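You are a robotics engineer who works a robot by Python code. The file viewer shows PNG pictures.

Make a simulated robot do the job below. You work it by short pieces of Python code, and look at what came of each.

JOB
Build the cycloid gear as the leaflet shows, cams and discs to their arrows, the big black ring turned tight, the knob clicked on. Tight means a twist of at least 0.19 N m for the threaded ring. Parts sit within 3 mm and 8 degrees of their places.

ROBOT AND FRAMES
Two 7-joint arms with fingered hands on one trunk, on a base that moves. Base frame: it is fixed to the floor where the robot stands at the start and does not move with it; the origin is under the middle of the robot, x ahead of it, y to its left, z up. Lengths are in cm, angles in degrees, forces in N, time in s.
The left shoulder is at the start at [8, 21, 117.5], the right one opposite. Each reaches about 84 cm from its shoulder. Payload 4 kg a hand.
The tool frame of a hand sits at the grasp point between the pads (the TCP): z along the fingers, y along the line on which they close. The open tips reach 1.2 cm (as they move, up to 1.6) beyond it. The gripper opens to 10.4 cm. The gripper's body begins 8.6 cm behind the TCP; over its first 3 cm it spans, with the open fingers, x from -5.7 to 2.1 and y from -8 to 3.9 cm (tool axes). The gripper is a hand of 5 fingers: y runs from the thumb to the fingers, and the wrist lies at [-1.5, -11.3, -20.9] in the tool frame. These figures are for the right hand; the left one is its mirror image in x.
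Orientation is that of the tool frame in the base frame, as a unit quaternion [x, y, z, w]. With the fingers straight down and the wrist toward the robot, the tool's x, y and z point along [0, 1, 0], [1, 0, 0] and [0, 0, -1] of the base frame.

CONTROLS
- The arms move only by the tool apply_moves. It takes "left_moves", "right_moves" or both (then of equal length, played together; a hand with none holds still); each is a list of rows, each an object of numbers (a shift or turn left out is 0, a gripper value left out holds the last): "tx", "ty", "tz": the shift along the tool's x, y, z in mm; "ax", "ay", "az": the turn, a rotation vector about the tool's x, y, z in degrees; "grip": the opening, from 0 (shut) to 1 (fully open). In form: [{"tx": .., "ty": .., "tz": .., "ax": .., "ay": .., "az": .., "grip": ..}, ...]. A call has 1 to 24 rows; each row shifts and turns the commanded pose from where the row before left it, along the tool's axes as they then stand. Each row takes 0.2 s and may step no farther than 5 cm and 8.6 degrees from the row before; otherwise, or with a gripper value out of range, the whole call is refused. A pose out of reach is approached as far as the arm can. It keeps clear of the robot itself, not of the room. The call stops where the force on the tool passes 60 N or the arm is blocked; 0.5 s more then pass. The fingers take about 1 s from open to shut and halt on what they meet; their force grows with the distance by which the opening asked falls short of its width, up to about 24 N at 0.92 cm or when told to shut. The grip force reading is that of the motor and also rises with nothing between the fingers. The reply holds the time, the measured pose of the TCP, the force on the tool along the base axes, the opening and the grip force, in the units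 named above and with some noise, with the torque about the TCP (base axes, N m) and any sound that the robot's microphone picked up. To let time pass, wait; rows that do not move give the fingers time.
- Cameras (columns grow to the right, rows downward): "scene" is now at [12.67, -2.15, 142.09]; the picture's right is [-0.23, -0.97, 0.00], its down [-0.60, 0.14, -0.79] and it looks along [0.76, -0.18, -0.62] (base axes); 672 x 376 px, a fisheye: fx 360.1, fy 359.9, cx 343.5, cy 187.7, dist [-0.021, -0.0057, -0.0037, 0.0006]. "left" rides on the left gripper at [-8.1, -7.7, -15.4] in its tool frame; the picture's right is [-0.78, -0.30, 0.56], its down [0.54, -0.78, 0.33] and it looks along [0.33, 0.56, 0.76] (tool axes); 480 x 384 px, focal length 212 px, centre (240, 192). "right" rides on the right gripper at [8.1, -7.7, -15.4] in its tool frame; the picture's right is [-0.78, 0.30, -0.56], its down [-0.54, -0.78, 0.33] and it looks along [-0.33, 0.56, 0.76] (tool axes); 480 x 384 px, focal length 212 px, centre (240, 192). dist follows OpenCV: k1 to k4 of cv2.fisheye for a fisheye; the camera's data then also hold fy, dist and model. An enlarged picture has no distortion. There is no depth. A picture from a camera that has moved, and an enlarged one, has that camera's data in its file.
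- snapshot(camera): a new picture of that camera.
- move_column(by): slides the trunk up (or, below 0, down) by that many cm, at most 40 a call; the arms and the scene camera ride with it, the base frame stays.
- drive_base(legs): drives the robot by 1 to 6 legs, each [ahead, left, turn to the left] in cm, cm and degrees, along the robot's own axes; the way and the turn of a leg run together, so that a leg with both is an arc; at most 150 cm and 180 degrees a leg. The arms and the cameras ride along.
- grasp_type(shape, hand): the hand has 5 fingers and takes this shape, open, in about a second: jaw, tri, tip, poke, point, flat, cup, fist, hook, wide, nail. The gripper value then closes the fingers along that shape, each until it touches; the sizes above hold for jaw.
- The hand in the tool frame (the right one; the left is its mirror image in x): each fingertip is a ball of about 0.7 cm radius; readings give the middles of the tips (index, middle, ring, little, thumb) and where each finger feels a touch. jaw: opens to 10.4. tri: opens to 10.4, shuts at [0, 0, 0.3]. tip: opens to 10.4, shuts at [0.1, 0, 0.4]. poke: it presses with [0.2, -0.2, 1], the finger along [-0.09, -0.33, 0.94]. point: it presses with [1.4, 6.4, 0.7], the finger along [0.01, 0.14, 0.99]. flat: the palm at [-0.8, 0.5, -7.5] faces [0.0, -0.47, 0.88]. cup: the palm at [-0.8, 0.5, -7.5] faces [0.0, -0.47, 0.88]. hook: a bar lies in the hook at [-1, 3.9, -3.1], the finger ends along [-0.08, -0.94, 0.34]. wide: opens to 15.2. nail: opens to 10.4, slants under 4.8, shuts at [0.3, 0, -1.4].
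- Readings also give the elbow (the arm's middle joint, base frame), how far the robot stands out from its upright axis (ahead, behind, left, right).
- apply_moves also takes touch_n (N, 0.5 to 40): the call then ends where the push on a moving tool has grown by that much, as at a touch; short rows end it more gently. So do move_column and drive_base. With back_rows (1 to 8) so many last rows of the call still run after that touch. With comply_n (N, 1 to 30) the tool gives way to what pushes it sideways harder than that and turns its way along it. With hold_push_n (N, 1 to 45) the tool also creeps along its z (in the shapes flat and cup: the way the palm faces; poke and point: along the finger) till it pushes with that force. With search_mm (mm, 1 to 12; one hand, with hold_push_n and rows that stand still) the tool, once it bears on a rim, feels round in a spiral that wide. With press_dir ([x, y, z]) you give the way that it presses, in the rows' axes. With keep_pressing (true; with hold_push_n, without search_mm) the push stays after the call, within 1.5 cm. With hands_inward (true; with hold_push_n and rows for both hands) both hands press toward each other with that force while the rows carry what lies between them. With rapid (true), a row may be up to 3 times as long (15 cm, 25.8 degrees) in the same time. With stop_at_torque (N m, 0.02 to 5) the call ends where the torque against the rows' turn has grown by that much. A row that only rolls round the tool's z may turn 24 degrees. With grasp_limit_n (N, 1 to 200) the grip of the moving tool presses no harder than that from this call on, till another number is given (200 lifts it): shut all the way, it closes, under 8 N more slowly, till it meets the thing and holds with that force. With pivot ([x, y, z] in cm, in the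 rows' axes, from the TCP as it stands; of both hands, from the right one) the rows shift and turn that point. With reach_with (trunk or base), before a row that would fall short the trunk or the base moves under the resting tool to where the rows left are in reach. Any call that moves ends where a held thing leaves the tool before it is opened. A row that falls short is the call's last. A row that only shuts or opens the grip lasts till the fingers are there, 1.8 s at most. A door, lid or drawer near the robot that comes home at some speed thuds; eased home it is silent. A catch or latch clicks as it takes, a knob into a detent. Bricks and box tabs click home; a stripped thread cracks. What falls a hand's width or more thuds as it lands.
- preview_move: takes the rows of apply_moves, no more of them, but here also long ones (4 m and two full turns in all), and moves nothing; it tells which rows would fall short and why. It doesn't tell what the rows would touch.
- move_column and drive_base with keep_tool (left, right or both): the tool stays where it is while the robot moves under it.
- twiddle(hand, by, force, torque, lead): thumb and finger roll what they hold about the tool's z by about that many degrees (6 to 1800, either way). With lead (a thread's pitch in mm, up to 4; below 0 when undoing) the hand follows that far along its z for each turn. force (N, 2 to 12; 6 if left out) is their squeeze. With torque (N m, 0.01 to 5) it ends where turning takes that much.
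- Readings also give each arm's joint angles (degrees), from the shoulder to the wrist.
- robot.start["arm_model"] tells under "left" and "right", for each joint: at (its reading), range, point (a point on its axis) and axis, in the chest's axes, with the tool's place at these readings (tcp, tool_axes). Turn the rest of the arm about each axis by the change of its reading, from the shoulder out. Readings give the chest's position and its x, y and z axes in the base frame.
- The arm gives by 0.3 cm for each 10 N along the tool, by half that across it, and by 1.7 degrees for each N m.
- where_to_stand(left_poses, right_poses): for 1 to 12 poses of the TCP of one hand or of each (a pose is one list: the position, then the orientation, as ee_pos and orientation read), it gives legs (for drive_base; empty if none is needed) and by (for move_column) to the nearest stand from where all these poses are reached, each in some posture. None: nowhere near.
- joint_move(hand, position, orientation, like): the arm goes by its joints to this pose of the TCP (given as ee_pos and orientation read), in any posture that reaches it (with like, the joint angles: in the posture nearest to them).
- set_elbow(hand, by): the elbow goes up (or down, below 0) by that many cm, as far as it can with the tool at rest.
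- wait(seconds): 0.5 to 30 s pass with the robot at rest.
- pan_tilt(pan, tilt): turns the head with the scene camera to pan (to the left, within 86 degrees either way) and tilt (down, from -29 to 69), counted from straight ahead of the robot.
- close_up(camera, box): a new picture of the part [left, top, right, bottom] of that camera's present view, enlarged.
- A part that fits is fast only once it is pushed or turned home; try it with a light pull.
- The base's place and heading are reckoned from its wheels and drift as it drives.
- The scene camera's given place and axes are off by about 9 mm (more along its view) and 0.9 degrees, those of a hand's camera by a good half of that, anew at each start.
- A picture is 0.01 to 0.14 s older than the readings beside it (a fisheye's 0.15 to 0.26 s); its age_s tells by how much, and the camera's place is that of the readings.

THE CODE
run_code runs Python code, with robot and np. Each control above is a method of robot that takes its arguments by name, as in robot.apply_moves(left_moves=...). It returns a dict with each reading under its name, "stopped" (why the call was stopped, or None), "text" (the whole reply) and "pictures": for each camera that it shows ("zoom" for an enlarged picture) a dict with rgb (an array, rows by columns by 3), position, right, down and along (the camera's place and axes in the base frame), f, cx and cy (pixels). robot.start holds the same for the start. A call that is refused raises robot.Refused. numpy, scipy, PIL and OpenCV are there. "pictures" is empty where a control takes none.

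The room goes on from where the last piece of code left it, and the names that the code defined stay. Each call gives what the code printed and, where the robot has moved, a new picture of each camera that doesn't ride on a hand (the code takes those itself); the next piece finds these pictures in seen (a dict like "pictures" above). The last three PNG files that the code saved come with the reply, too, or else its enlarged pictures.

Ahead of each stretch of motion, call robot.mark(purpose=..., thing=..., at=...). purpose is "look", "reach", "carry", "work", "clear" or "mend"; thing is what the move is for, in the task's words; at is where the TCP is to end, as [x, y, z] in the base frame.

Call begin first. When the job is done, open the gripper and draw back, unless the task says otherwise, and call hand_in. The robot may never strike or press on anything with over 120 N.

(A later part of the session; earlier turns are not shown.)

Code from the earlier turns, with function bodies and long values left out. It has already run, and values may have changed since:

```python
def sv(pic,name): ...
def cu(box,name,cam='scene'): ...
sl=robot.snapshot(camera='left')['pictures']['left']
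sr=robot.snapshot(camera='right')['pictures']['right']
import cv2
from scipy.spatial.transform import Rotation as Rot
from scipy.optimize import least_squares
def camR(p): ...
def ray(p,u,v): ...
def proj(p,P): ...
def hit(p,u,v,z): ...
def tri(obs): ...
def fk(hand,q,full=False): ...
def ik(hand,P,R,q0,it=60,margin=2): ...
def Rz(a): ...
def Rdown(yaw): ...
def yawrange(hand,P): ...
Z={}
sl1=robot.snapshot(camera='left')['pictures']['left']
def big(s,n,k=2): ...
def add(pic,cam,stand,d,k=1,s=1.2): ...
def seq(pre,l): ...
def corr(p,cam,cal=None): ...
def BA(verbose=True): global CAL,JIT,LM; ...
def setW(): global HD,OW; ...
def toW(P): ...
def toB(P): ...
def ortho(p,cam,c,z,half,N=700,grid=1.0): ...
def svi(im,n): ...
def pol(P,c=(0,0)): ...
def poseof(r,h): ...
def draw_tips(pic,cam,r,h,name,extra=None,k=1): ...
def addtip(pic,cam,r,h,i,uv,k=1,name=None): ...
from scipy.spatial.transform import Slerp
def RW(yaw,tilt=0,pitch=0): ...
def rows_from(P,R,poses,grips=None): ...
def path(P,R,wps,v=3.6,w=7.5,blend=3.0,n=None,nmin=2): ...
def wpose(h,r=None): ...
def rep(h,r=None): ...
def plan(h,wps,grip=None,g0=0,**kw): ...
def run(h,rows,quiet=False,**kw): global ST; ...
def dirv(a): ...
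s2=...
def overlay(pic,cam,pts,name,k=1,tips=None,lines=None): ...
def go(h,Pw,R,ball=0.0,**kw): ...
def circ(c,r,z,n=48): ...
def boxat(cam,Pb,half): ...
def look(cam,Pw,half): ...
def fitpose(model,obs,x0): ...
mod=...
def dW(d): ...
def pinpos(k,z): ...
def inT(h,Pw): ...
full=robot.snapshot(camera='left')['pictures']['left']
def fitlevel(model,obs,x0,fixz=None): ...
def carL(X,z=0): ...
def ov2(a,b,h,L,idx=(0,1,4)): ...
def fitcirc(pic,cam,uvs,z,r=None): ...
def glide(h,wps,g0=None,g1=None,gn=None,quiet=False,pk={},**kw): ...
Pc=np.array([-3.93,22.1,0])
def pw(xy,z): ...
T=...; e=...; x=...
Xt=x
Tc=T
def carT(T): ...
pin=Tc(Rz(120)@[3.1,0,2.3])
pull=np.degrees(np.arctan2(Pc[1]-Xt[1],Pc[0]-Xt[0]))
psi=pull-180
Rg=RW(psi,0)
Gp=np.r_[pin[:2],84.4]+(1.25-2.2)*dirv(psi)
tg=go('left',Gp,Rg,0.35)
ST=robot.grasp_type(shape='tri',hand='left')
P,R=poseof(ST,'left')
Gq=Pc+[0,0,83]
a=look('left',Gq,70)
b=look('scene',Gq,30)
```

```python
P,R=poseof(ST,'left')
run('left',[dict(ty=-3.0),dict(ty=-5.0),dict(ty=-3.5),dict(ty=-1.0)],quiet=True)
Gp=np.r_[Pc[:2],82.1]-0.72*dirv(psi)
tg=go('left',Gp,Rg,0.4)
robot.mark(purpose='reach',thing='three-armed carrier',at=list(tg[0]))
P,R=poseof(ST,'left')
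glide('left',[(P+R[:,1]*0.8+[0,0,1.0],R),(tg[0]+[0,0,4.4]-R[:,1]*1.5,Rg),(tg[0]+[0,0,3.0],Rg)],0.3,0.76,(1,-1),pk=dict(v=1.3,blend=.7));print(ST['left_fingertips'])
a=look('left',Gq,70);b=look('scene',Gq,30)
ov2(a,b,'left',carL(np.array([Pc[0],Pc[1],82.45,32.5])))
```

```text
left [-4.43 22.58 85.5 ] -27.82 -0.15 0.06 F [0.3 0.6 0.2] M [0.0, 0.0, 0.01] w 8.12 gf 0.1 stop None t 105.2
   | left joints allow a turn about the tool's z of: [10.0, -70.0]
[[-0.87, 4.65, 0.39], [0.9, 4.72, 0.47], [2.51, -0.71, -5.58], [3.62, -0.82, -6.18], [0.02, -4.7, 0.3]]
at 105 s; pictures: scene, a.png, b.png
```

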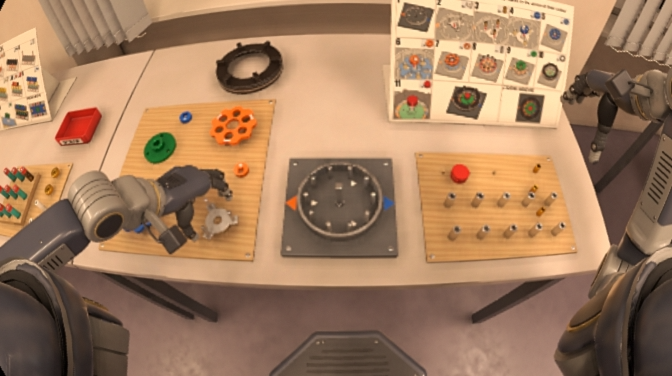

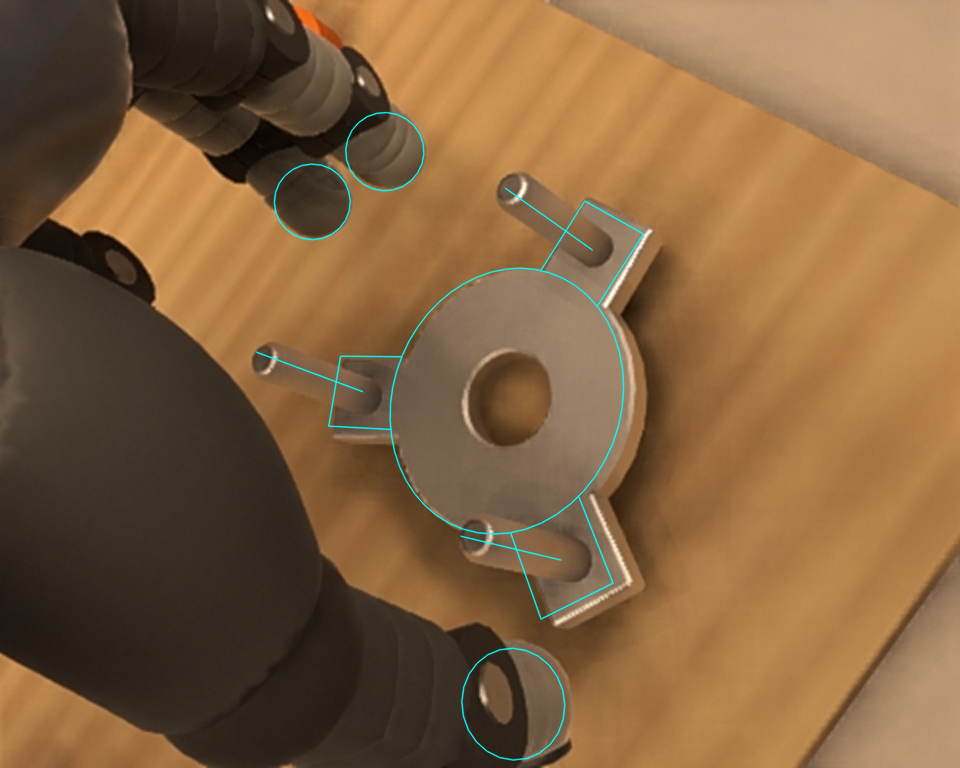

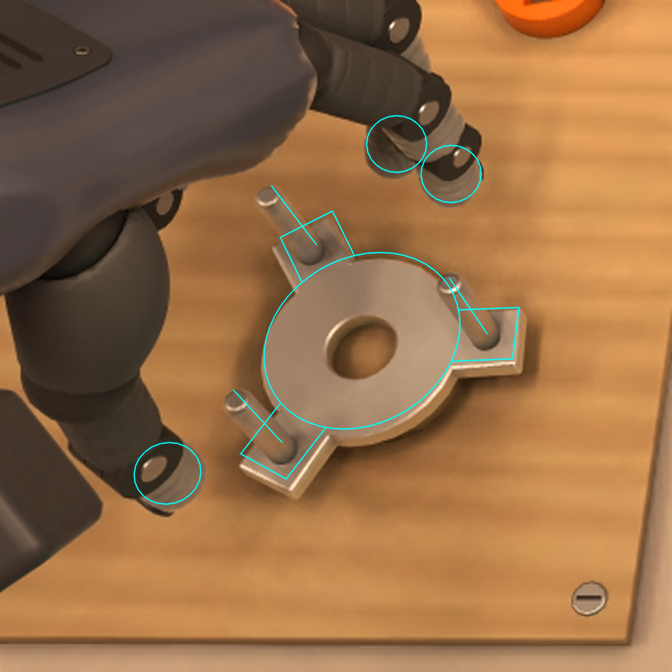

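```python
P,R=poseof(ST,'left')
X,e=tri([(corr(a,'left'),122/2,264/2),(corr(b,'scene'),399,29)]);print('ring PIP',(X-P)@R,e)
ob=[(a,'left','p0',264/2,359/2),(a,'left','p1',476/2,538/2),(a,'left','p2',511/2,188/2),(a,'left','c',506/2,397/2),(a,'left','e1b',631/2,584/2),(a,'left','e1a',555/2,623/2),(a,'left','e2a',650/2,230/2)]
ob2=[(b,'scene','p0',267,196),(b,'scene','p1',236,401),(b,'scene','p2',449,284),(b,'scene','c',361,347),(b,'scene','e1a',242,463),(b,'scene','e2a',518,362),(b,'scene','e1b',293,487)]
print(fitlevel(mod,ob,[-4,22,82.4,33]),fitlevel(mod,ob2,[-4,22,82.4,33],82.45));Xc,e=fitlevel(mod,ob+ob2,[-4,22,82.4,33]);print(Xc,e)
```

```text
ring PIP [5.77 7.91 2.42] [1.3, 1.3]
(array([-4.19, 22.01, 82.67, 34.13]), np.float64(0.02686950045807539)) (array([-4.11, 22.09, 82.45, 34.43]), np.float64(0.0490580222248289))
[-4.19 22.   82.66 34.27] 0.04010636865245228
at 105 s; pictures: none, as the robot has not moved
```

```python
Xc[2]=82.57
psi=Xc[3]+120-180;Rg=RW(psi,3.5,-0.8)
Gp=np.r_[Xc[:2],82.15]-0.72*dirv(psi)
tg=go('left',Gp,Rg,0.38)
robot.mark(purpose='reach',thing='three-armed carrier',at=list(tg[0]))
glide('left',[tg],0.76,0.72,pk=dict(v=1.2));print(toW(tg[0]),ST['left_fingertips'])
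a=look('left',Gq,70);b=look('scene',Gq,30)
ov2(a,b,'left',carL(Xc))
```

```text
left [-4.89 22.23 82.58] -25.58 3.19 0.46 F [ 1.2 -0.6  0.8] M [-0.02, -0.02, -0.02] w 7.56 gf 0.0 stop None t 106.6
   | left_touch: [-, -, [2.97, 2.43, -2.8], -, -]
   | left joints allow a turn about the tool's z of: [20.0, -140.0]
[-4.86 22.3  82.53] [[-0.92, 4.41, 0.38], [0.86, 4.46, 0.4], [2.51, -0.71, -5.58], [3.62, -0.82, -6.18], [0.01, -4.5, 0.32]]
at 107 s; pictures: scene, a.png, b.png
```

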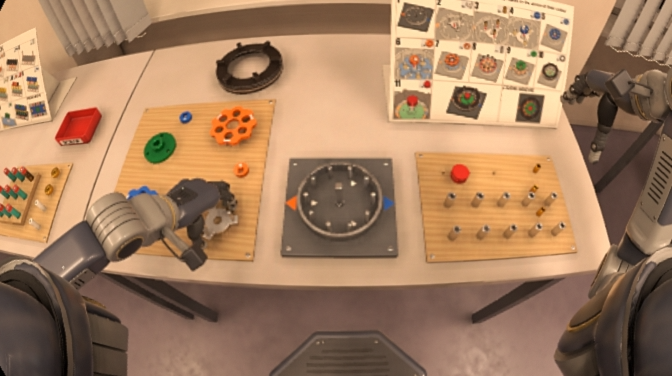

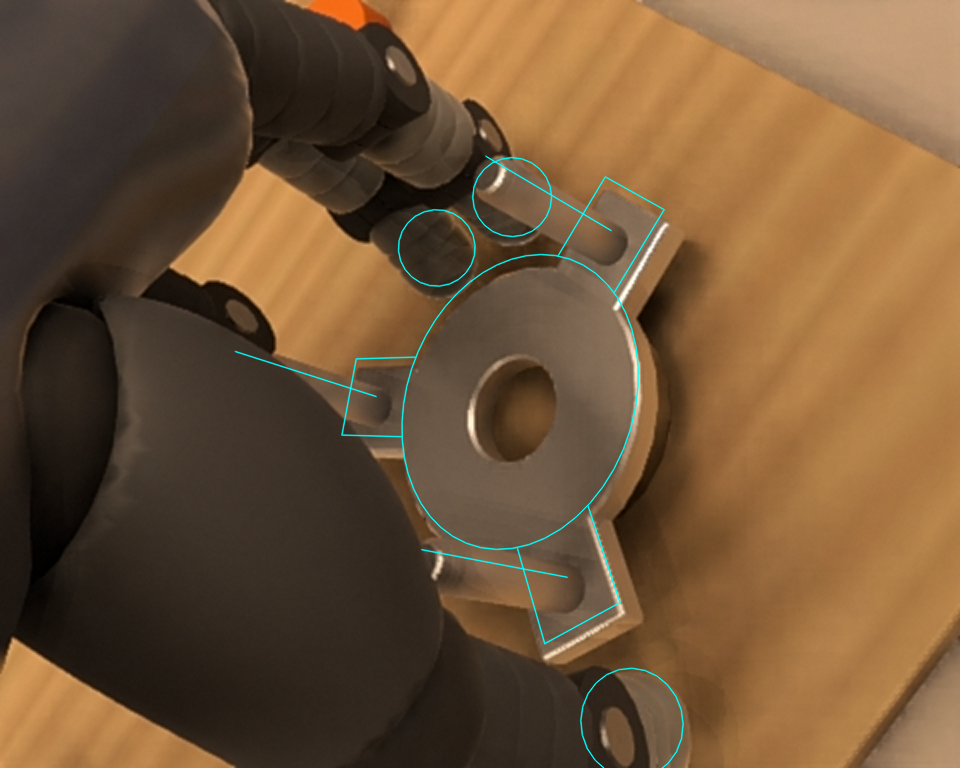

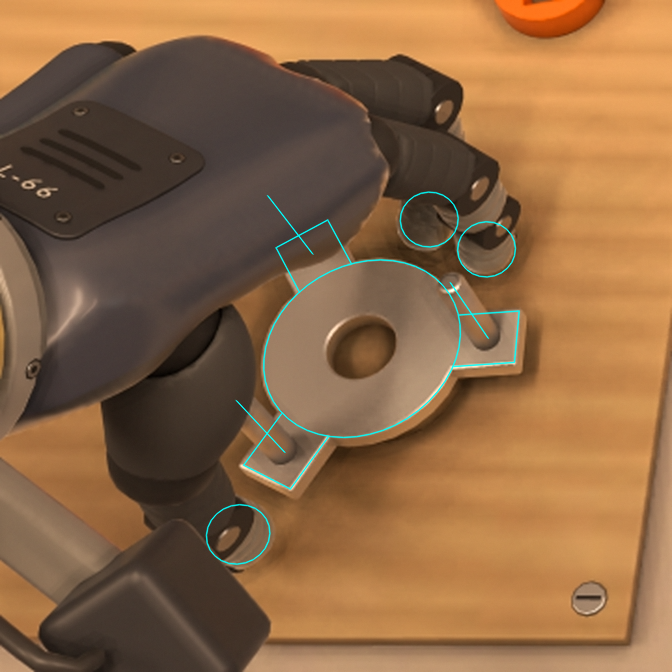

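```python
now=robot.snapshot(camera='left')['pictures']['left']
def shift(p,q,box=(0,230,60,330)):
    x0,y0,x1,y1=box;A=cv2.cvtColor(p['rgb'],cv2.COLOR_RGB2GRAY)[y0:y1,x0:x1].astype(np.float32);B=cv2.cvtColor(q['rgb'],cv2.COLOR_RGB2GRAY)[y0:y1,x0:x1].astype(np.float32)
    return np.round(cv2.phaseCorrelate(A,B,cv2.createHanningWindow(A.shape[::-1],cv2.CV_32F))[0],2)
print([shift(sl,q,(0,250,40,300)) for q in(sl1,s2,full,now)])
P,R=poseof(ST,'left');print((now['position']-P)@R)
run('left',[dict(ay=3,tz=-0.8,grip=0.68),dict()]);print(ST['left_fingertips'])
run('left',[dict(grip=0.45)],grasp_limit_n=7.9);print(ST['left_fingertips'])
a=look('left',Gq,70);b=look('scene',Gq,30)
ov2(a,b,'left',carL(Xc))
```

```text
[array([0.01, 0.02]), array([-0.  , -0.08]), array([ 0.07, -0.02]), array([-0.04,  0.05])]
[ -8.1   -7.86 -15.26]
left [-4.89 22.29 82.57] -25.56 6.33 0.77 F [0.2 0.4 0.5] M [0.02, -0.03, 0.02] w 7.28 gf 0.1 stop None t 107.5
   | left joints allow a turn about the tool's z of: [30.0, -150.0]
[[-0.91, 4.21, 0.45], [0.9, 4.31, 0.46], [2.51, -0.71, -5.58], [3.62, -0.82, -6.18], [0.06, -4.37, 0.34]]
left [-4.88 22.29 82.56] -25.56 6.33 0.77 F [-0.8  1.2  0.1] M [0.0, 0.02, 0.0] w 5.69 gf 8.4 stop None t 108.8
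   | left_mean force: [-0.04, -0.02, -0.04]
   | left_touch: [[-0.74, 3.0, 0.41], [0.78, 2.96, 0.46], -, -, [-0.01, -3.13, 0.28]]
   | right_mean force: [-0.08, 0.04, 0.01]
   | left joints allow a turn about the tool's z of: [30.0, -150.0]
[[-0.89, 3.49, 0.39], [0.87, 3.49, 0.41], [2.53, -0.69, -6.07], [3.65, -0.78, -6.78], [0.08, -3.84, 0.21]]
at 109 s; pictures: scene, a.png, b.png
```

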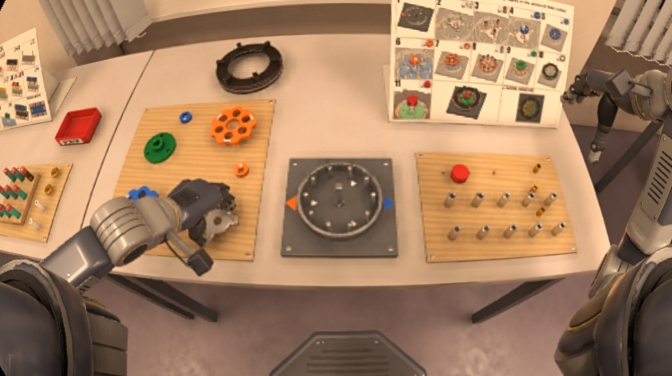

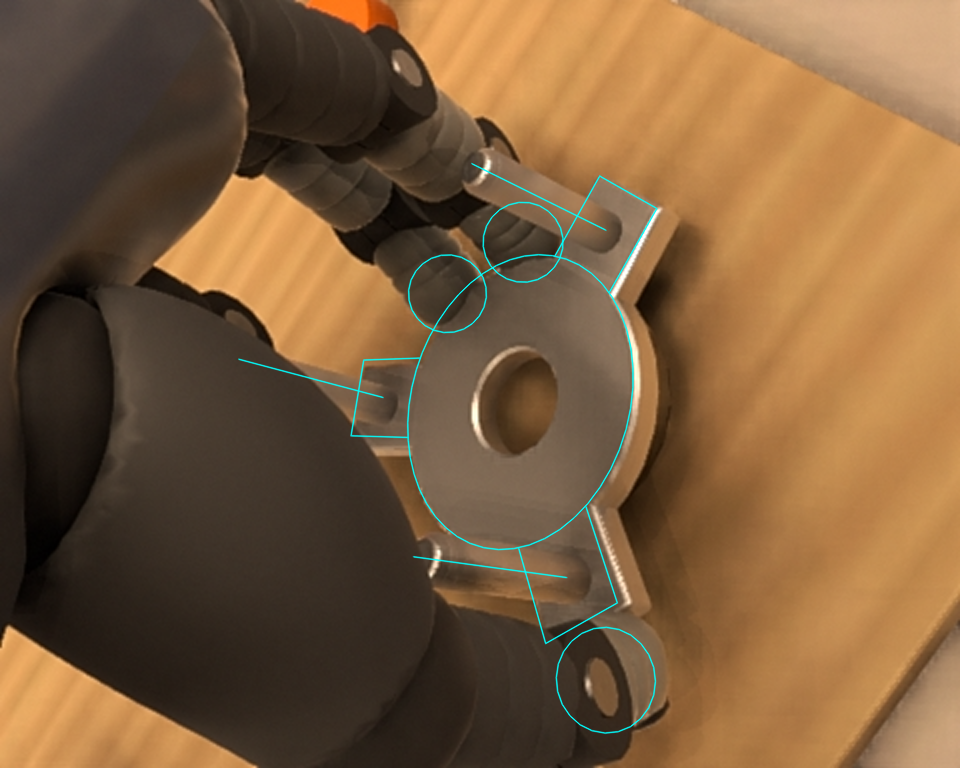

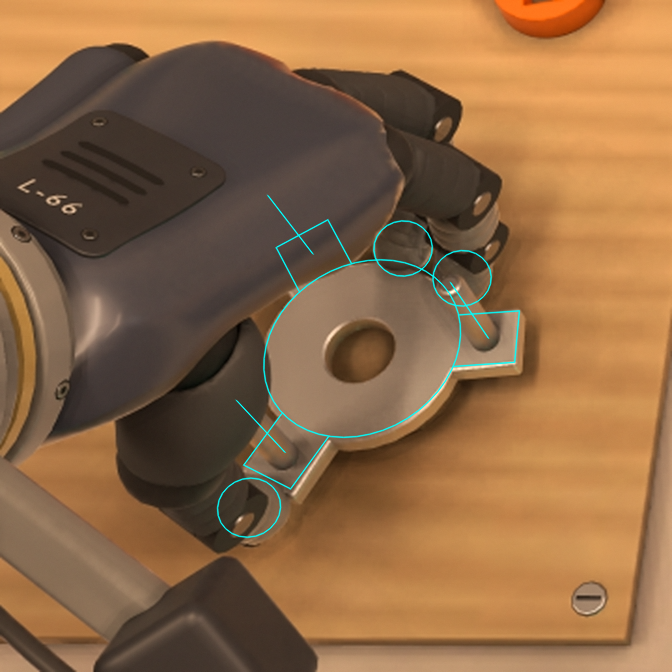

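```python
robot.mark(purpose='carry',thing='three-armed carrier',at=list(toB([-0.6,-0.4,82.6])))
BOX=[170,150,330,310]
h0=robot.close_up(camera='left',box=BOX)['pictures']['zoom']
P,R=poseof(ST,'left')
run('left',rows_from(P,R,[(P+[0,0,z],R) for z in(.2,.7,1.4,1.9,2.0)]),grasp_limit_n=11);print(ST['left_fingertips'])
h1=robot.close_up(camera='left',box=BOX)['pictures']['zoom']
big(h0,'a.png');big(h1,'b.png')
```

```text
left [-4.87 22.06 84.67] -25.56 6.44 0.82 F [-0.5  0.1 -1. ] M [-0.01, -0.01, 0.0] w 5.61 gf 11.1 stop None t 110.1
   | left_touch: [[-0.78, 2.98, 0.38], [0.82, 3.02, 0.36], -, -, [-0.05, -3.13, 0.25]]
   | left joints allow a turn about the tool's z of: [30.0, -140.0]
[[-0.89, 3.43, 0.41], [0.91, 3.39, 0.39], [2.52, -0.5, -6.56], [3.69, -0.56, -7.0], [0.08, -3.84, 0.21]]
at 110 s; pictures: scene, a.png, b.png
```

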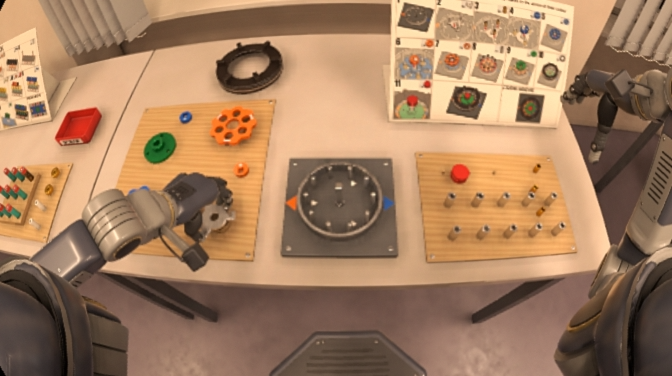

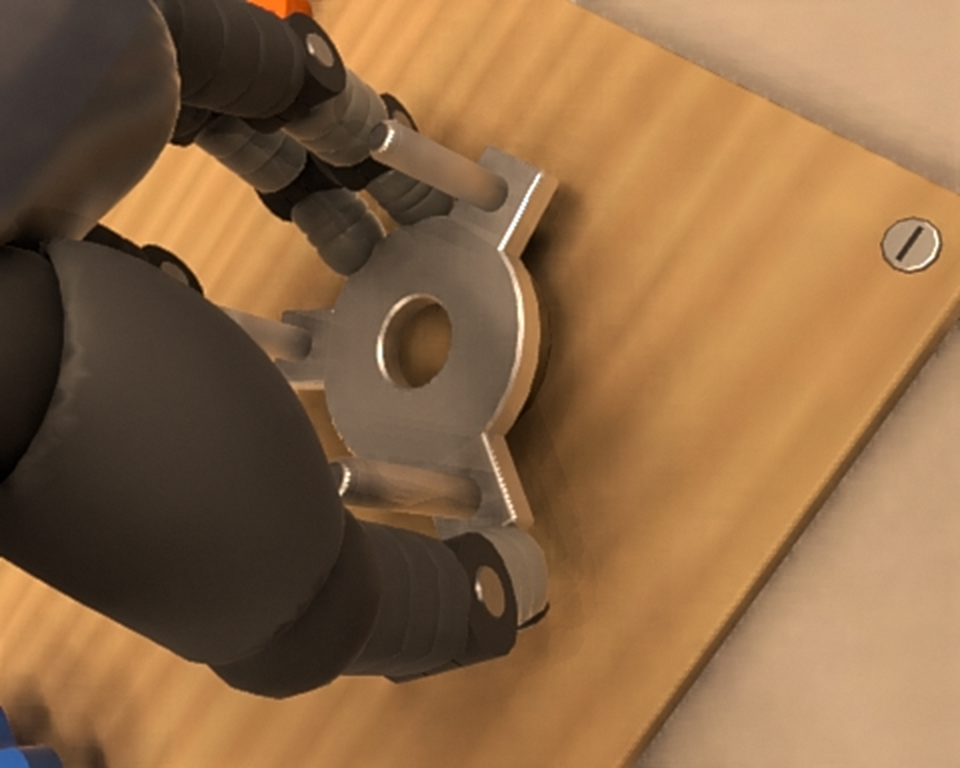

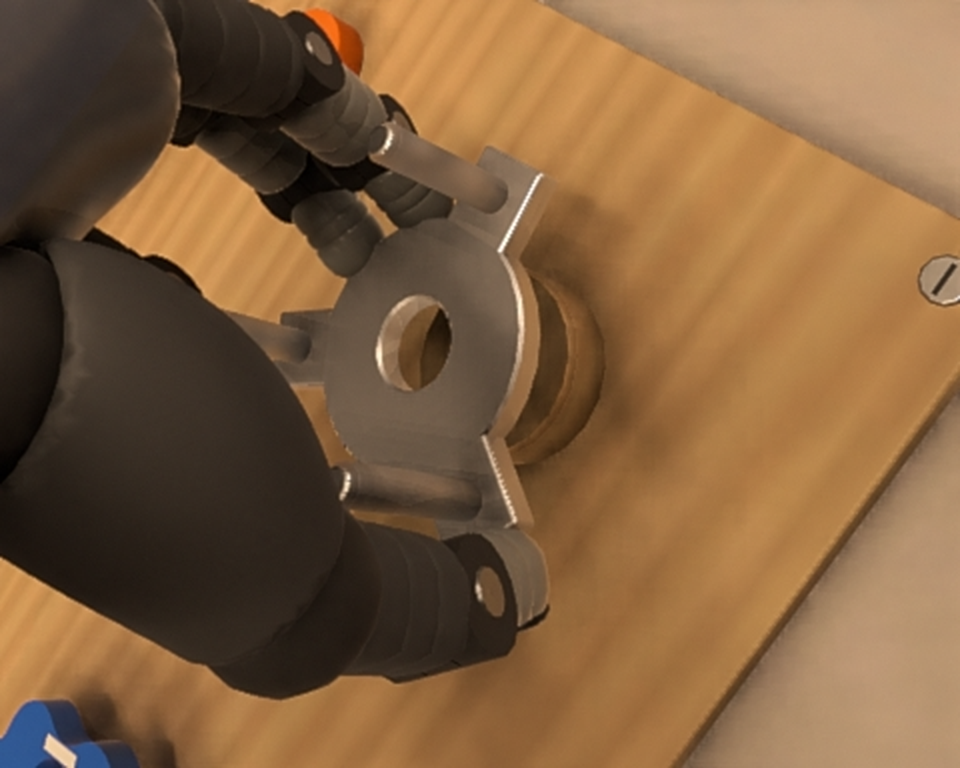

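```python
NOM={}
for h,pairs in(('left',[(sl,robot.start),(h1,ST)]),('right',[(sr,robot.start),(robot.snapshot(camera='right')['pictures']['right'],ST)])):
    ps=[];rs=[]
    for p_,r_ in pairs:
        P,R=poseof(r_,h);ps.append((p_['position']-P)@R);rs.append(R.T@camR(p_))
    print(h,ps,np.degrees((Rot.from_matrix(rs[0]).inv()*Rot.from_matrix(rs[1])).as_rotvec()))
    NOM[h]=[np.array([-8.1 if h=='left' else 8.1,-7.7,-15.4]),Rot.from_matrix(rs).mean().as_matrix()]
M_=np.diag([-1,1,1.]);Rm_=Rot.from_matrix([NOM['left'][1],M_@NOM['right'][1]@M_]).mean().as_matrix()
NOM['left'][1]=Rm_;NOM['right'][1]=M_@Rm_@M_;print(Rm_.T)
def hp(pic,h,r=None):
    P,R=poseof(r or ST,h);q=dict(pic);q['position']=P+R@NOM[h][0];q['right'],q['down'],q['along']=(R@NOM[h][1]).T;return q
h1p=hp(h1,'left')
x,e,T=fitpose(mod,[(h1p,'left','p2',379/2,140/2),(h1p,'left','c',413/2,343/2),(h1p,'left','e1b',516/2,522/2),(h1p,'left','e2a',541/2,175/2),(h1p,'left','e2b',489/2,148/2),(h1p,'left','p1',337/2,485/2),(h1p,'left','e0a',283/2,313/2)],[-4.2,22,84.6,0,0,34]);print(x,e)
x,e=fitlevel(mod,[(h1p,'left','p2',379/2,140/2),(h1p,'left','c',413/2,343/2),(h1p,'left','e1b',516/2,522/2),(h1p,'left','e2a',541/2,175/2),(h1p,'left','e2b',489/2,148/2),(h1p,'left','p1',337/2,485/2),(h1p,'left','e0a',283/2,313/2)],[-4.2,22,84.6,34],84.62);print(x,e)
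def grabframe(h,X):
    """part pose (level, W) -> pose in the tool"""
    P,R=poseof(ST,h);return (toB(X[:3])-P)@R,R.T@Rz(HD+X[3])
def toolfor(G,X):
    Rp=Rz(HD+X[3]);R=Rp@G[1].T;return toB(X[:3])-R@G[0],R
G=grabframe('left',x);print(G[0])
ZP=LM['Pnl'][2]-0.05;ZS=LM['shaft'][2];print(ZP,ZS,toW(LM['shaft']))
tg=toolfor(G,[0,0,ZS+1.7,90])
P,R=poseof(ST,'left')
rows=plan('left',[(P+[0,0,5.0],Slerp([0,1],Rot.from_matrix([R,tg[1]]))(0.15).as_matrix()),(tg[0]+dW([0,4,.6]),tg[1]),tg],v=2.8,w=6.5)
pv=robot.preview_move(left_moves=rows)['text'];print(len(rows),pv)
print(robot.preview_move(left_moves=rows_from(P,R,[tg,toolfor(G,[0,0,ZP+1,90])]))['text'])
```

```text
left [array([ -8.05,  -7.64, -15.42]), array([ -7.96,  -7.76, -15.33])] [-0.08  0.   -0.2 ]
right [array([  8.08,  -7.68, -15.43]), array([  8.19,  -7.71, -15.37])] [-0.06 -0.08 -0.13]
[[-0.78 -0.3   0.56]
 [ 0.54 -0.78  0.33]
 [ 0.33  0.55  0.76]]
[-4.3  21.88 84.63 -0.23  0.43 35.5 ] 0.0298319486113208
[-4.28 21.89 84.62 35.57] 0.031409111812677734
[0.1  0.6  0.07]
81.43766786944077 87.64406902017835 [-0.02 -0.   87.64]
13 every row is in reach
left fingertips at the last pose, as now bent (base frame): [[85.7, -4.7, 88.8], [85.2, -3.0, 89.0], [81.2, -3.1, 96.0], [80.8, -2.1, 96.6], [78.5, -5.6, 88.9]]
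every row is in reach
left fingertips at the last pose, as now bent (base frame): [[85.7, -4.7, 81.9], [85.2, -2.9, 82.1], [81.1, -3.1, 89.1], [80.8, -2.1, 89.7], [78.4, -5.6, 82.0]]
at 110 s; pictures: scene
```

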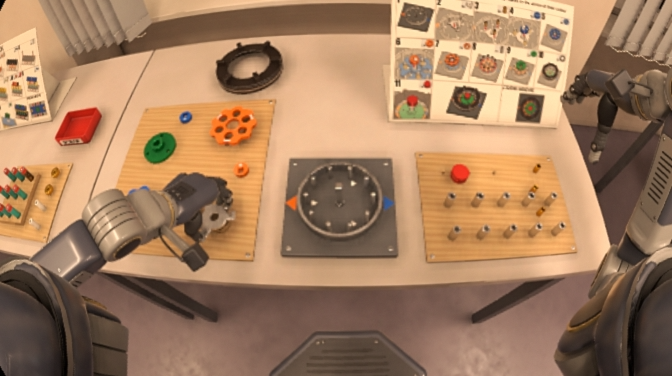

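```python
run('left',rows);print(ST['left_fingertips'],ST['left_joint angles'],ST['left_elbow'])
h2=hp(robot.close_up(camera='left',box=BOX)['pictures']['zoom'],'left');full=hp(robot.snapshot(camera='left')['pictures']['left'],'left')
def sq(c,half,z,yaw=0): return toB([np.r_[c[:2],z]+Rz(yaw)@[i*half,j*half,0] for i,j in((1,1),(1,-1),(-1,-1),(-1,1),(1,1))])
pts=np.array([LM[n] for n in LM if n[:3] in('pin','Pfl','Pfr','Pnl','Pnr','sha')])
overlay(h2,'left',pts,'a.png',2,None,[sq([0,0],.52,ZS)]+carL(np.array([0,0,ZS+1.7,90])));overlay(full,'left',pts,'b.png',2)
```

```text
left [-0.47 -0.31 89.14] 28.86 6.74 0.98 F [-0.6  0.4  0.2] M [0.0, 0.0, 0.01] w 5.59 gf 10.3 stop None t 113.2
   | left_touch: [[-0.81, 3.0, 0.38], [0.8, 2.97, 0.32], -, -, [0.01, -3.2, 0.29]]
   | left joints allow a turn about the tool's z of: [270.0, -60.0]
[[-0.89, 3.43, 0.41], [0.91, 3.39, 0.39], [2.52, -0.5, -6.56], [3.69, -0.56, -7.0], [0.08, -3.84, 0.21]] [0.5, 80.9, -97.7, 101.3, 52.8, -112.6, 123.4] [85.7, 17.88, 112.66]
at 113 s; pictures: scene, a.png, b.png
```

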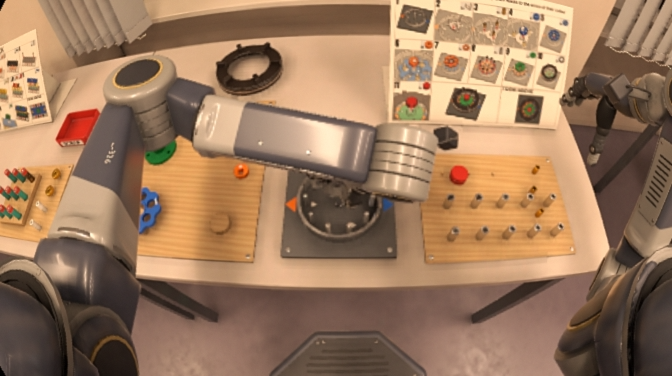

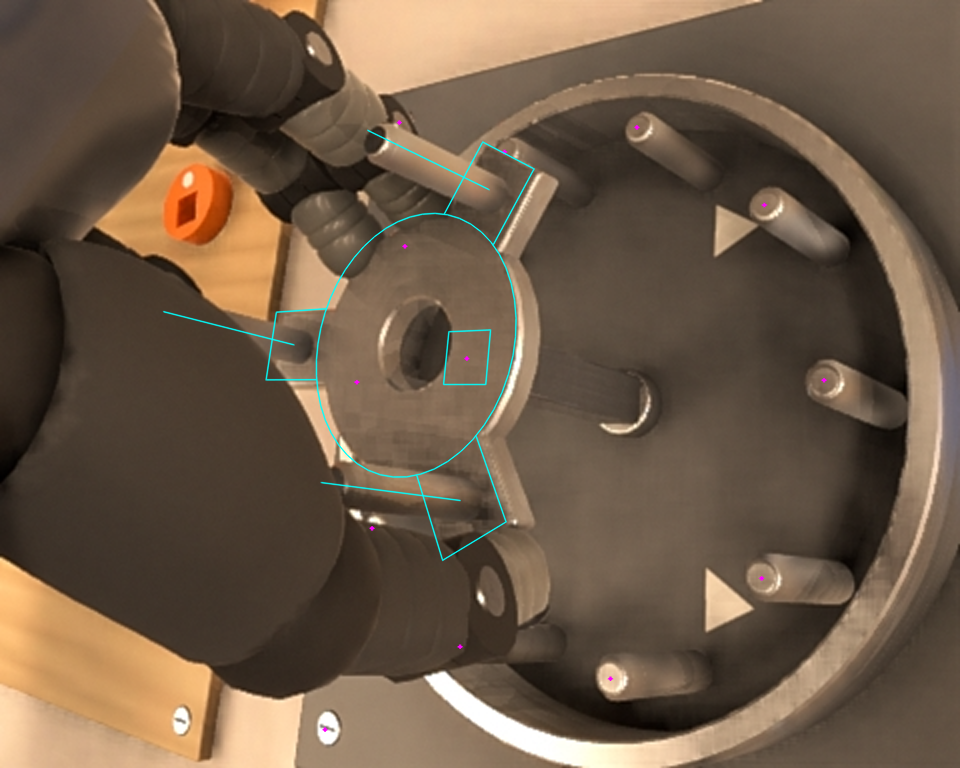

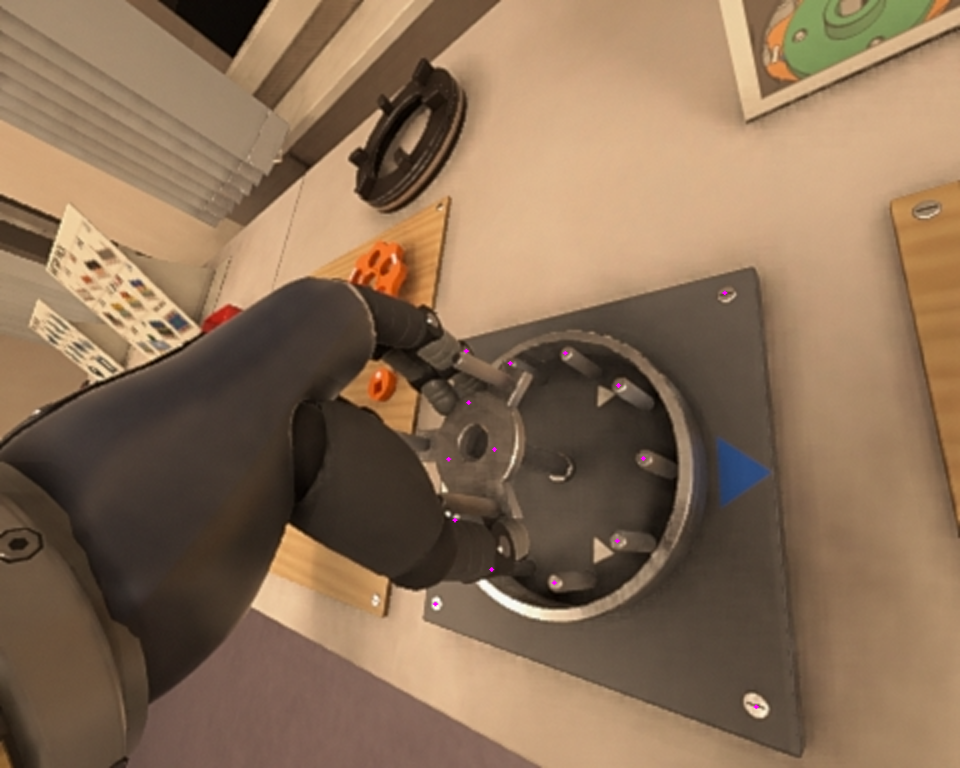

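```python
HM={n:toW(LM[n]) for n in LM if n[:3] in('pin','Pfl','Pfr','Pnl','Pnr','sha')}
def seeH(pic,h,d,k=2):
    x,e=fitlevel(HM,[(pic,h,n,u/k,v/k) for n,(u,v) in d.items()],[0,0,0,0]) if False else fitH(pic,h,d,k)
    return x,e
def fitH(pic,h,d,k=2):
    q=corr(pic,h);N=list(d);X=np.array([HM[n] for n in N]);uv=np.array([d[n] for n in N])/k
    def res(x): return np.r_[((proj(q,toB(X@Rz(x[3]).T+x[:3]))-uv)*22/q['f']).ravel(),x[2]*0.15,x[3]*0.05]
    s=least_squares(res,np.zeros(4));return s.x,np.sqrt((s.fun**2).mean())
dH,e=fitH(h2,'left',dict(pin1=(640,126),pin2=(767,205),pin3=(826,380),pin4=(764,578),pin5=(612,680),Pnl=(328,728)));print(dH,e)
ob=[(h2,'left','p2',377/2,141/2),(h2,'left','c',413/2,344/2),(h2,'left','e1b',516/2,522/2),(h2,'left','e2a',541/2,176/2),(h2,'left','p1',337/2,486/2)]
P,R=poseof(ST,'left');zt=(P+R@G[0])[2]
x,e=fitlevel(mod,ob,[0,0,zt,90],zt);print(x,e,toW(P+R@G[0]))
G=grabframe('left',x)
ps=[toolfor(G,[dH[0],dH[1],z,90+dH[3]]) for z in (ZS+1.5,ZS+1.2,ZS+.8,ZS+.4,ZS,ZS-.4,ZS-.8)]
run('left',rows_from(P,R,ps),touch_n=3)
h3=hp(robot.close_up(camera='left',box=BOX)['pictures']['zoom'],'left')
overlay(h3,'left',pts,'a.png',2,None,[sq([0,0],.52,ZS)])
```

```text
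[ 0.01 -0.04 -0.02 -0.11] 0.01595680636865237
[-0.03  0.07 89.09 90.62] 0.035573162543570944 [ 0.    0.08 89.09]
left [-0.47 -0.43 87.03] 28.45 6.83 0.89 F [ 0.1 -0.9 -1.2] M [0.02, -0.01, 0.0] w 5.58 gf 11.3 stop None t 115.1
   | left_touch: [[-0.81, 3.0, 0.41], [0.76, 3.01, 0.39], -, -, [0.01, -3.18, 0.32]]
   | left joints allow a turn about the tool's z of: [90.0, -60.0]
at 115 s; pictures: scene, a.png
```

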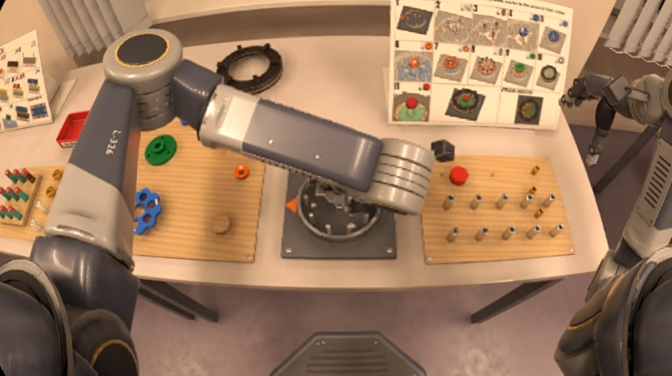

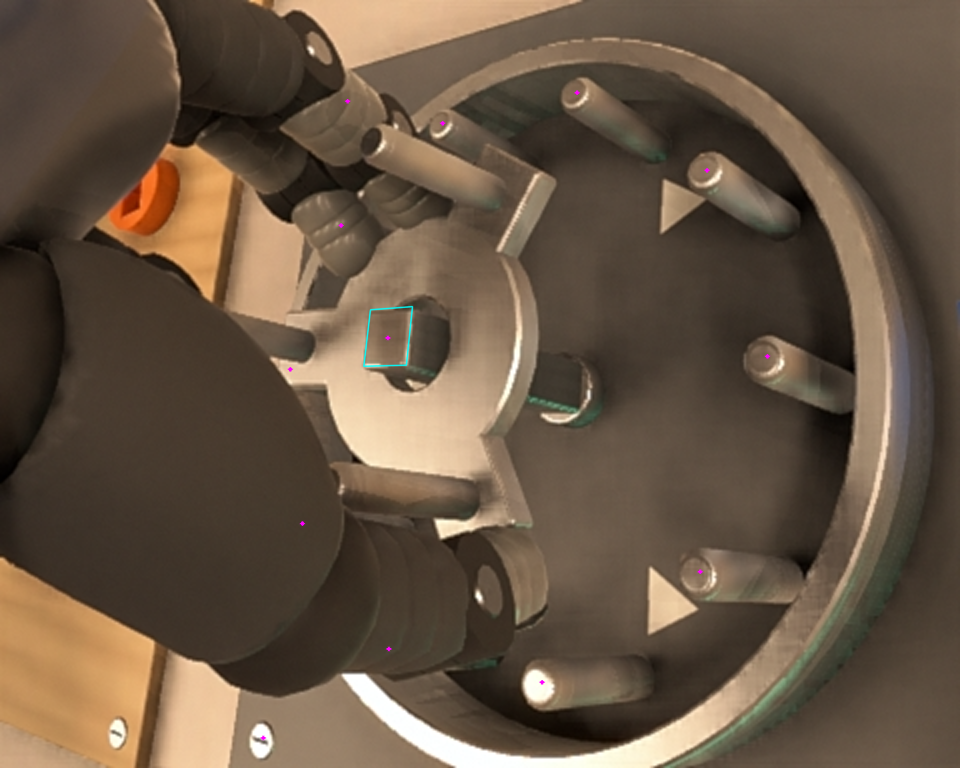

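```python
P,R=poseof(ST,'left')
zs=np.r_[np.linspace(P[2]-0.5,83.2,8),83.0,82.8,82.7]
run('left',rows_from(P,R,[(np.r_[P[:2],z],R) for z in zs]),touch_n=3)
h3=hp(robot.close_up(camera='left',box=BOX)['pictures']['zoom'],'left')
P,R=poseof(ST,'left');print(toW(P+R@G[0]))
overlay(h3,'left',pts,'a.png',2,None,[sq([0,0],.52,ZS)]+carL(np.array([0,0,(P+R@G[0])[2],90])))
```

```text
left [-0.33 -0.41 82.65] 28.45 6.83 0.89 F [ 1.2 -0.3 -0.3] M [-0.03, 0.05, 0.0] w 5.58 gf 10.7 stop None t 117.7
   | left_touch: [[-0.81, 3.11, 0.44], [0.65, 3.02, 0.46], -, -, [-0.08, -3.25, 0.39]]
   | left joints allow a turn about the tool's z of: [90.0, -60.0]
[ 0.11 -0.04 82.6 ]
at 118 s; pictures: scene, a.png
```

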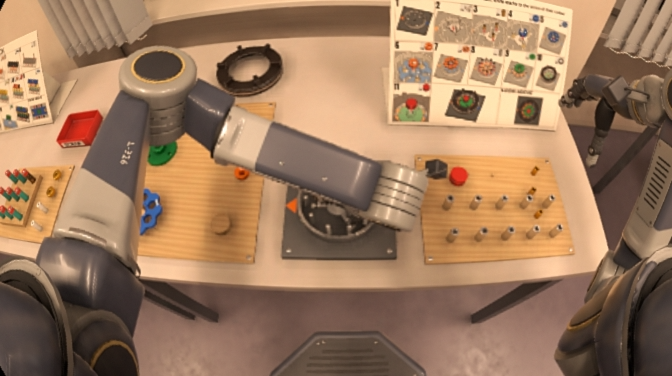

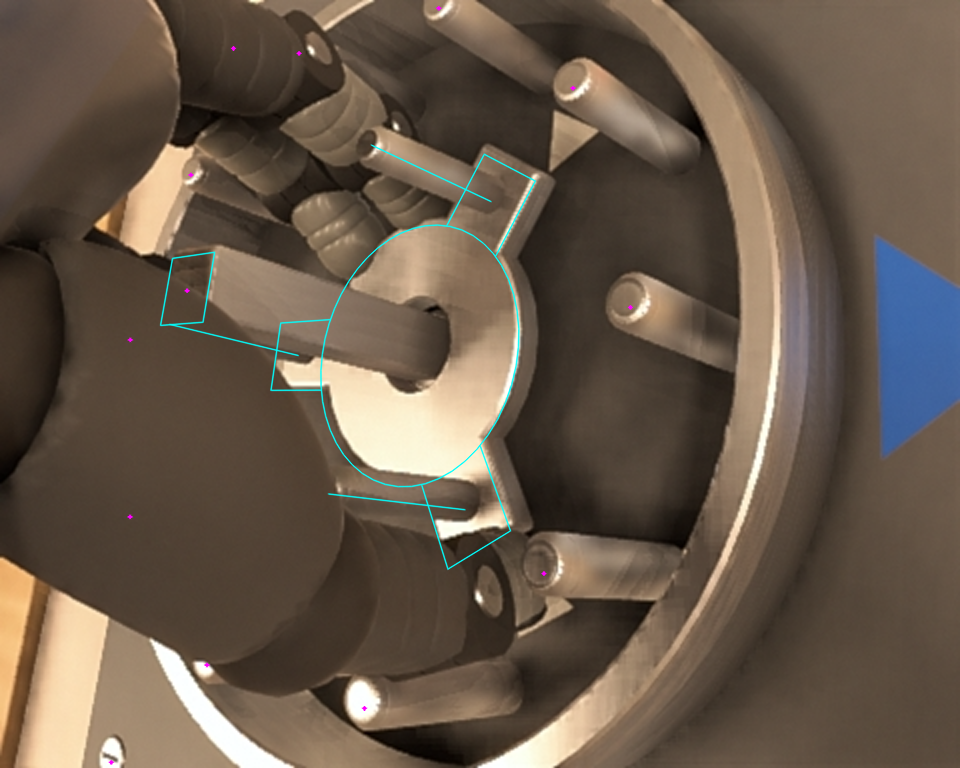

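```python
robot.mark(purpose='clear',thing='three-armed carrier',at=list(poseof(ST,'left')[0]+[0,0,9]))
run('left',[dict(grip=0.64)]);print(ST['left_fingertips'])
h3=hp(robot.close_up(camera='left',box=BOX)['pictures']['zoom'],'left')
overlay(h3,'left',pts,'a.png',2,None,[sq([0,0],.52,ZS)]+carL(np.array([0,0,ZP+.6,90])))
```

```text
left [-0.32 -0.43 82.66] 28.45 6.83 0.89 F [-0.1  0.1  0. ] M [-0.01, 0.01, 0.01] w 6.78 gf 0.1 stop None t 119.0
   | left_mean force: [0.14, 0.13, -0.08]
   | right_mean force: [-0.12, -0.02, 0.02]
   | left joints allow a turn about the tool's z of: [90.0, -60.0]
[[-0.86, 4.03, 0.37], [0.92, 3.97, 0.42], [2.51, -0.69, -5.71], [3.69, -0.78, -6.48], [0.01, -4.13, 0.32]]
at 119 s; pictures: scene, a.png
```

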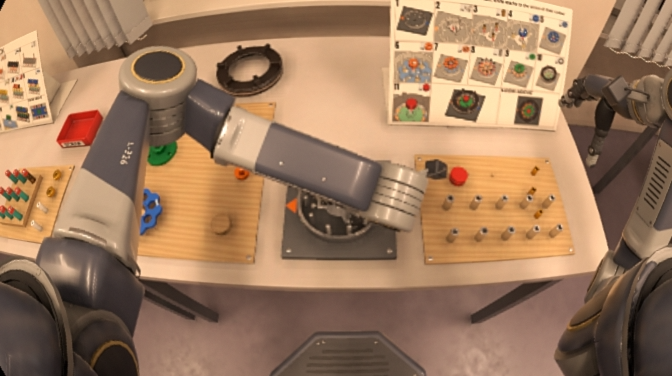

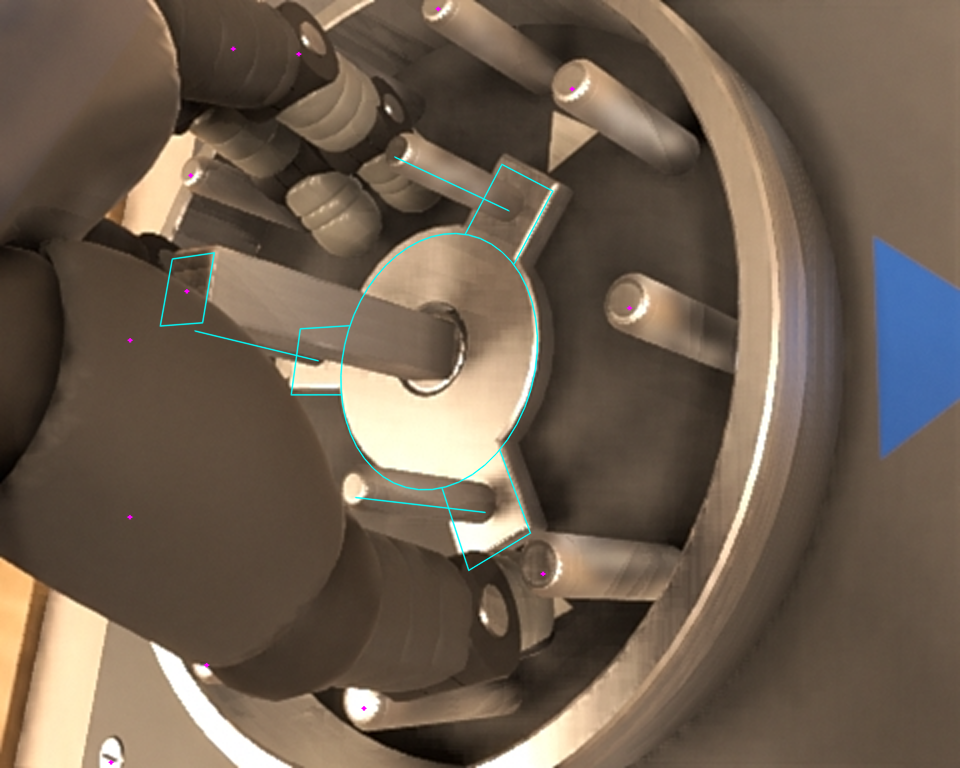

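```python
for n in sorted(LM):
    if n[:2] in('bu','sn','sf','Rn','Rf'):print(n,toW(LM[n]))
ZC=LM['bdot'][2]
svi(ortho(Z['gr'],'scene',toW(LM['bdot']),ZC,3),'a.png');print(toW(LM['bdot']),toW(LM['odot']))
zR=cu([516,158,562,232],'b.png')
```

```text
Rfl [ 11.02 -15.97  80.7 ]
Rfr [ 10.96 -45.97  80.7 ]
Rnl [-10.01 -15.97  80.7 ]
Rnr [-10.04 -45.95  80.7 ]
bu0 [  7.56 -41.04  82.92]
bu1 [  2.52 -38.79  82.92]
bu2 [ -2.45 -39.08  82.92]
sf0 [ -0.02 -19.97  84.27]
sf1 [ -0.01 -25.44  84.27]
sf2 [ -0.04 -30.94  84.27]
sf3 [ -0.03 -36.44  84.27]
sf4 [ -0.03 -41.92  84.27]
sn0 [ -6.48 -19.95  84.27]
sn1 [ -6.5  -25.44  84.27]
sn2 [ -6.54 -30.9   84.27]
sn3 [ -6.53 -36.4   84.27]
sn4 [ -6.54 -41.9   84.27]
[21.34 35.92 81.69] [ 8.28 19.73 81.69]
b.png 6.96 times; it has an f, cx and cy of its own 2506.8 -1205.3 275.9
at 119 s; pictures: a.png, b.png
```

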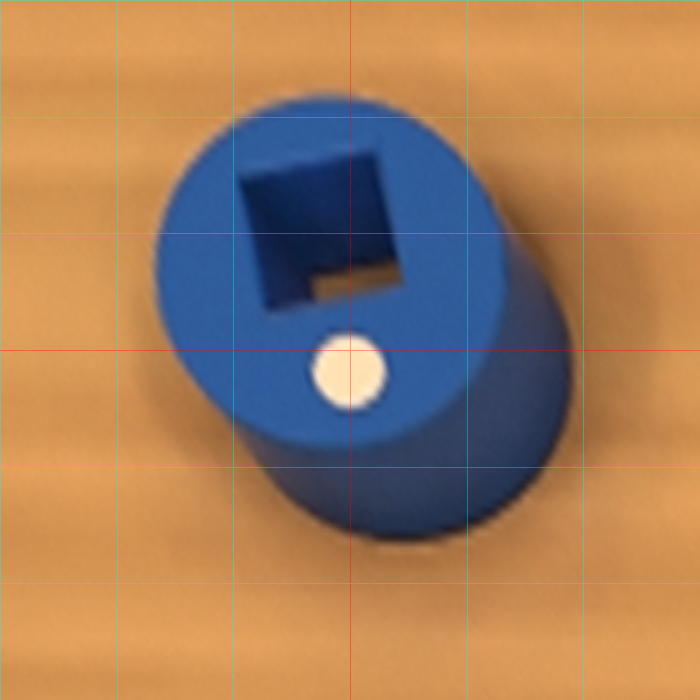

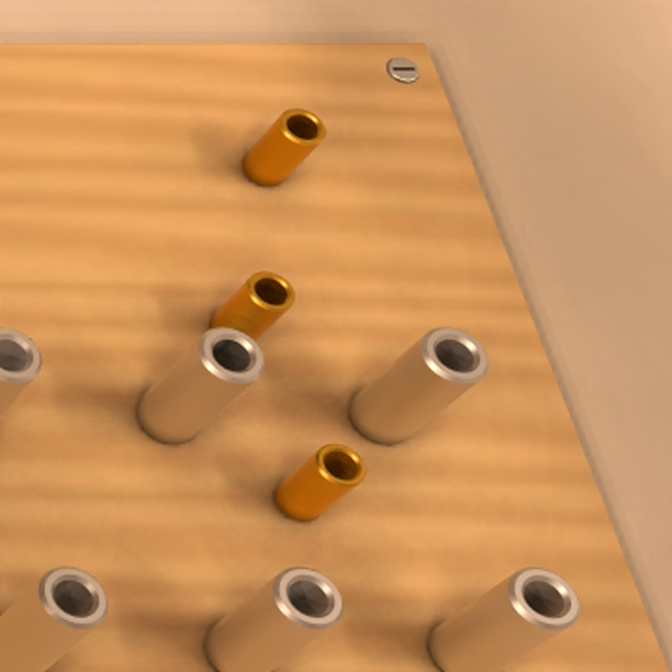

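```python
def both(wl,wr,gl=None,gr=None,pl={},pr={},**kw):
    global ST
    Pl,Rl=poseof(ST,'left');Pr,Rr=poseof(ST,'right')
    n=max(len(path(Pl,Rl,wl,**pl)),len(path(Pr,Rr,wr,**pr)))
    def mk(P,R,w,g,pk):
        ps=path(P,R,w,**{**pk,'n':n});gg=None
        if g:
            i0,i1=g[2] if len(g)>2 else (0,n-1)
            i0+=n*(i0<0);i1+=n*(i1<0)
            gg=[None if i<i0 else float(np.interp(i,[i0-1,max(i0,i1)],g[:2])) for i in range(n)]
        return rows_from(P,R,ps,gg)
    rl,rr=mk(Pl,Rl,wl,gl,pl),mk(Pr,Rr,wr,gr,pr)
    if n<=24:
        pv=robot.preview_move(left_moves=rl,right_moves=rr)['text']
        if not pv.startswith('every'): print(n,pv);return None
    for i in range(0,n,24):
        ST=robot.apply_moves(left_moves=rl[i:i+24],right_moves=rr[i:i+24],**kw)
        if ST['stopped']:break
    rep('left');rep('right');return ST
bcam=toW(LM['bdot'])+0.87*dirv(10.7)+[-0.15,0,0]
bu0=toW(LM['bu0'])
robot.mark(purpose='reach',thing='first brass bush',at=list(toB(bu0)))
ST=robot.grasp_type(shape='tri',hand='right')
P,R=poseof(ST,'left')
wl=[(P+[0,0,9.5],R),(toB([bcam[0],bcam[1],91]),RW(-27))]
wr=[(toB([bu0[0],bu0[1],86.5]),RW(30))]
both(wl,wr,gl=(0.64,0.45,(6,-1)),gr=(1.0,0.27,(2,-3)),pl=dict(blend=2.0));print(ST['right_fingertips'])
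def lookh(h,Pw,half):
    p=hp(robot.snapshot(camera=h)['pictures'][h],h);uv=proj(corr(p,h),toB(Pw))[0]
    box=[int(max(0,uv[0]-half)),int(max(0,uv[1]-half)),int(min(480,uv[0]+half)),int(min(384,uv[1]+half))]
    return hp(robot.close_up(camera=h,box=box)['pictures']['zoom'],h)
fr=hp(robot.snapshot(camera='right')['pictures']['right'],'right')
allp=np.array([LM[n] for n in LM if n[:2] in('bu','sn','sf','Rn','Rf','pi','Pf','Pn')])
overlay(fr,'right',allp,'a.png',2)
```

```text
left [22.13 36.11 90.9 ] -27.2 -0.26 0.01 F [ 0.6  0.1 -0.1] M [0.02, 0.0, 0.02] w 4.58 gf 0.0 stop None t 124.4
   | left joints allow a turn about the tool's z of: [40.0, -150.0]
   | right joints allow a turn about the tool's z of: [120.0, -140.0]
right [  7.44 -40.94  86.6 ] 30.2 -0.16 -0.02 F [ 0.  -0.1 -0.2] M [0.0, -0.03, 0.03] w 2.72 gf 0.1 stop None t 124.4
   | left joints allow a turn about the tool's z of: [40.0, -150.0]
   | right joints allow a turn about the tool's z of: [120.0, -140.0]
[[0.89, 2.1, 0.42], [-0.79, 2.13, 0.42], [-2.57, -0.66, -5.52], [-3.64, -0.8, -6.17], [0.0, -2.06, 0.32]]
at 124 s; pictures: scene, a.png
```

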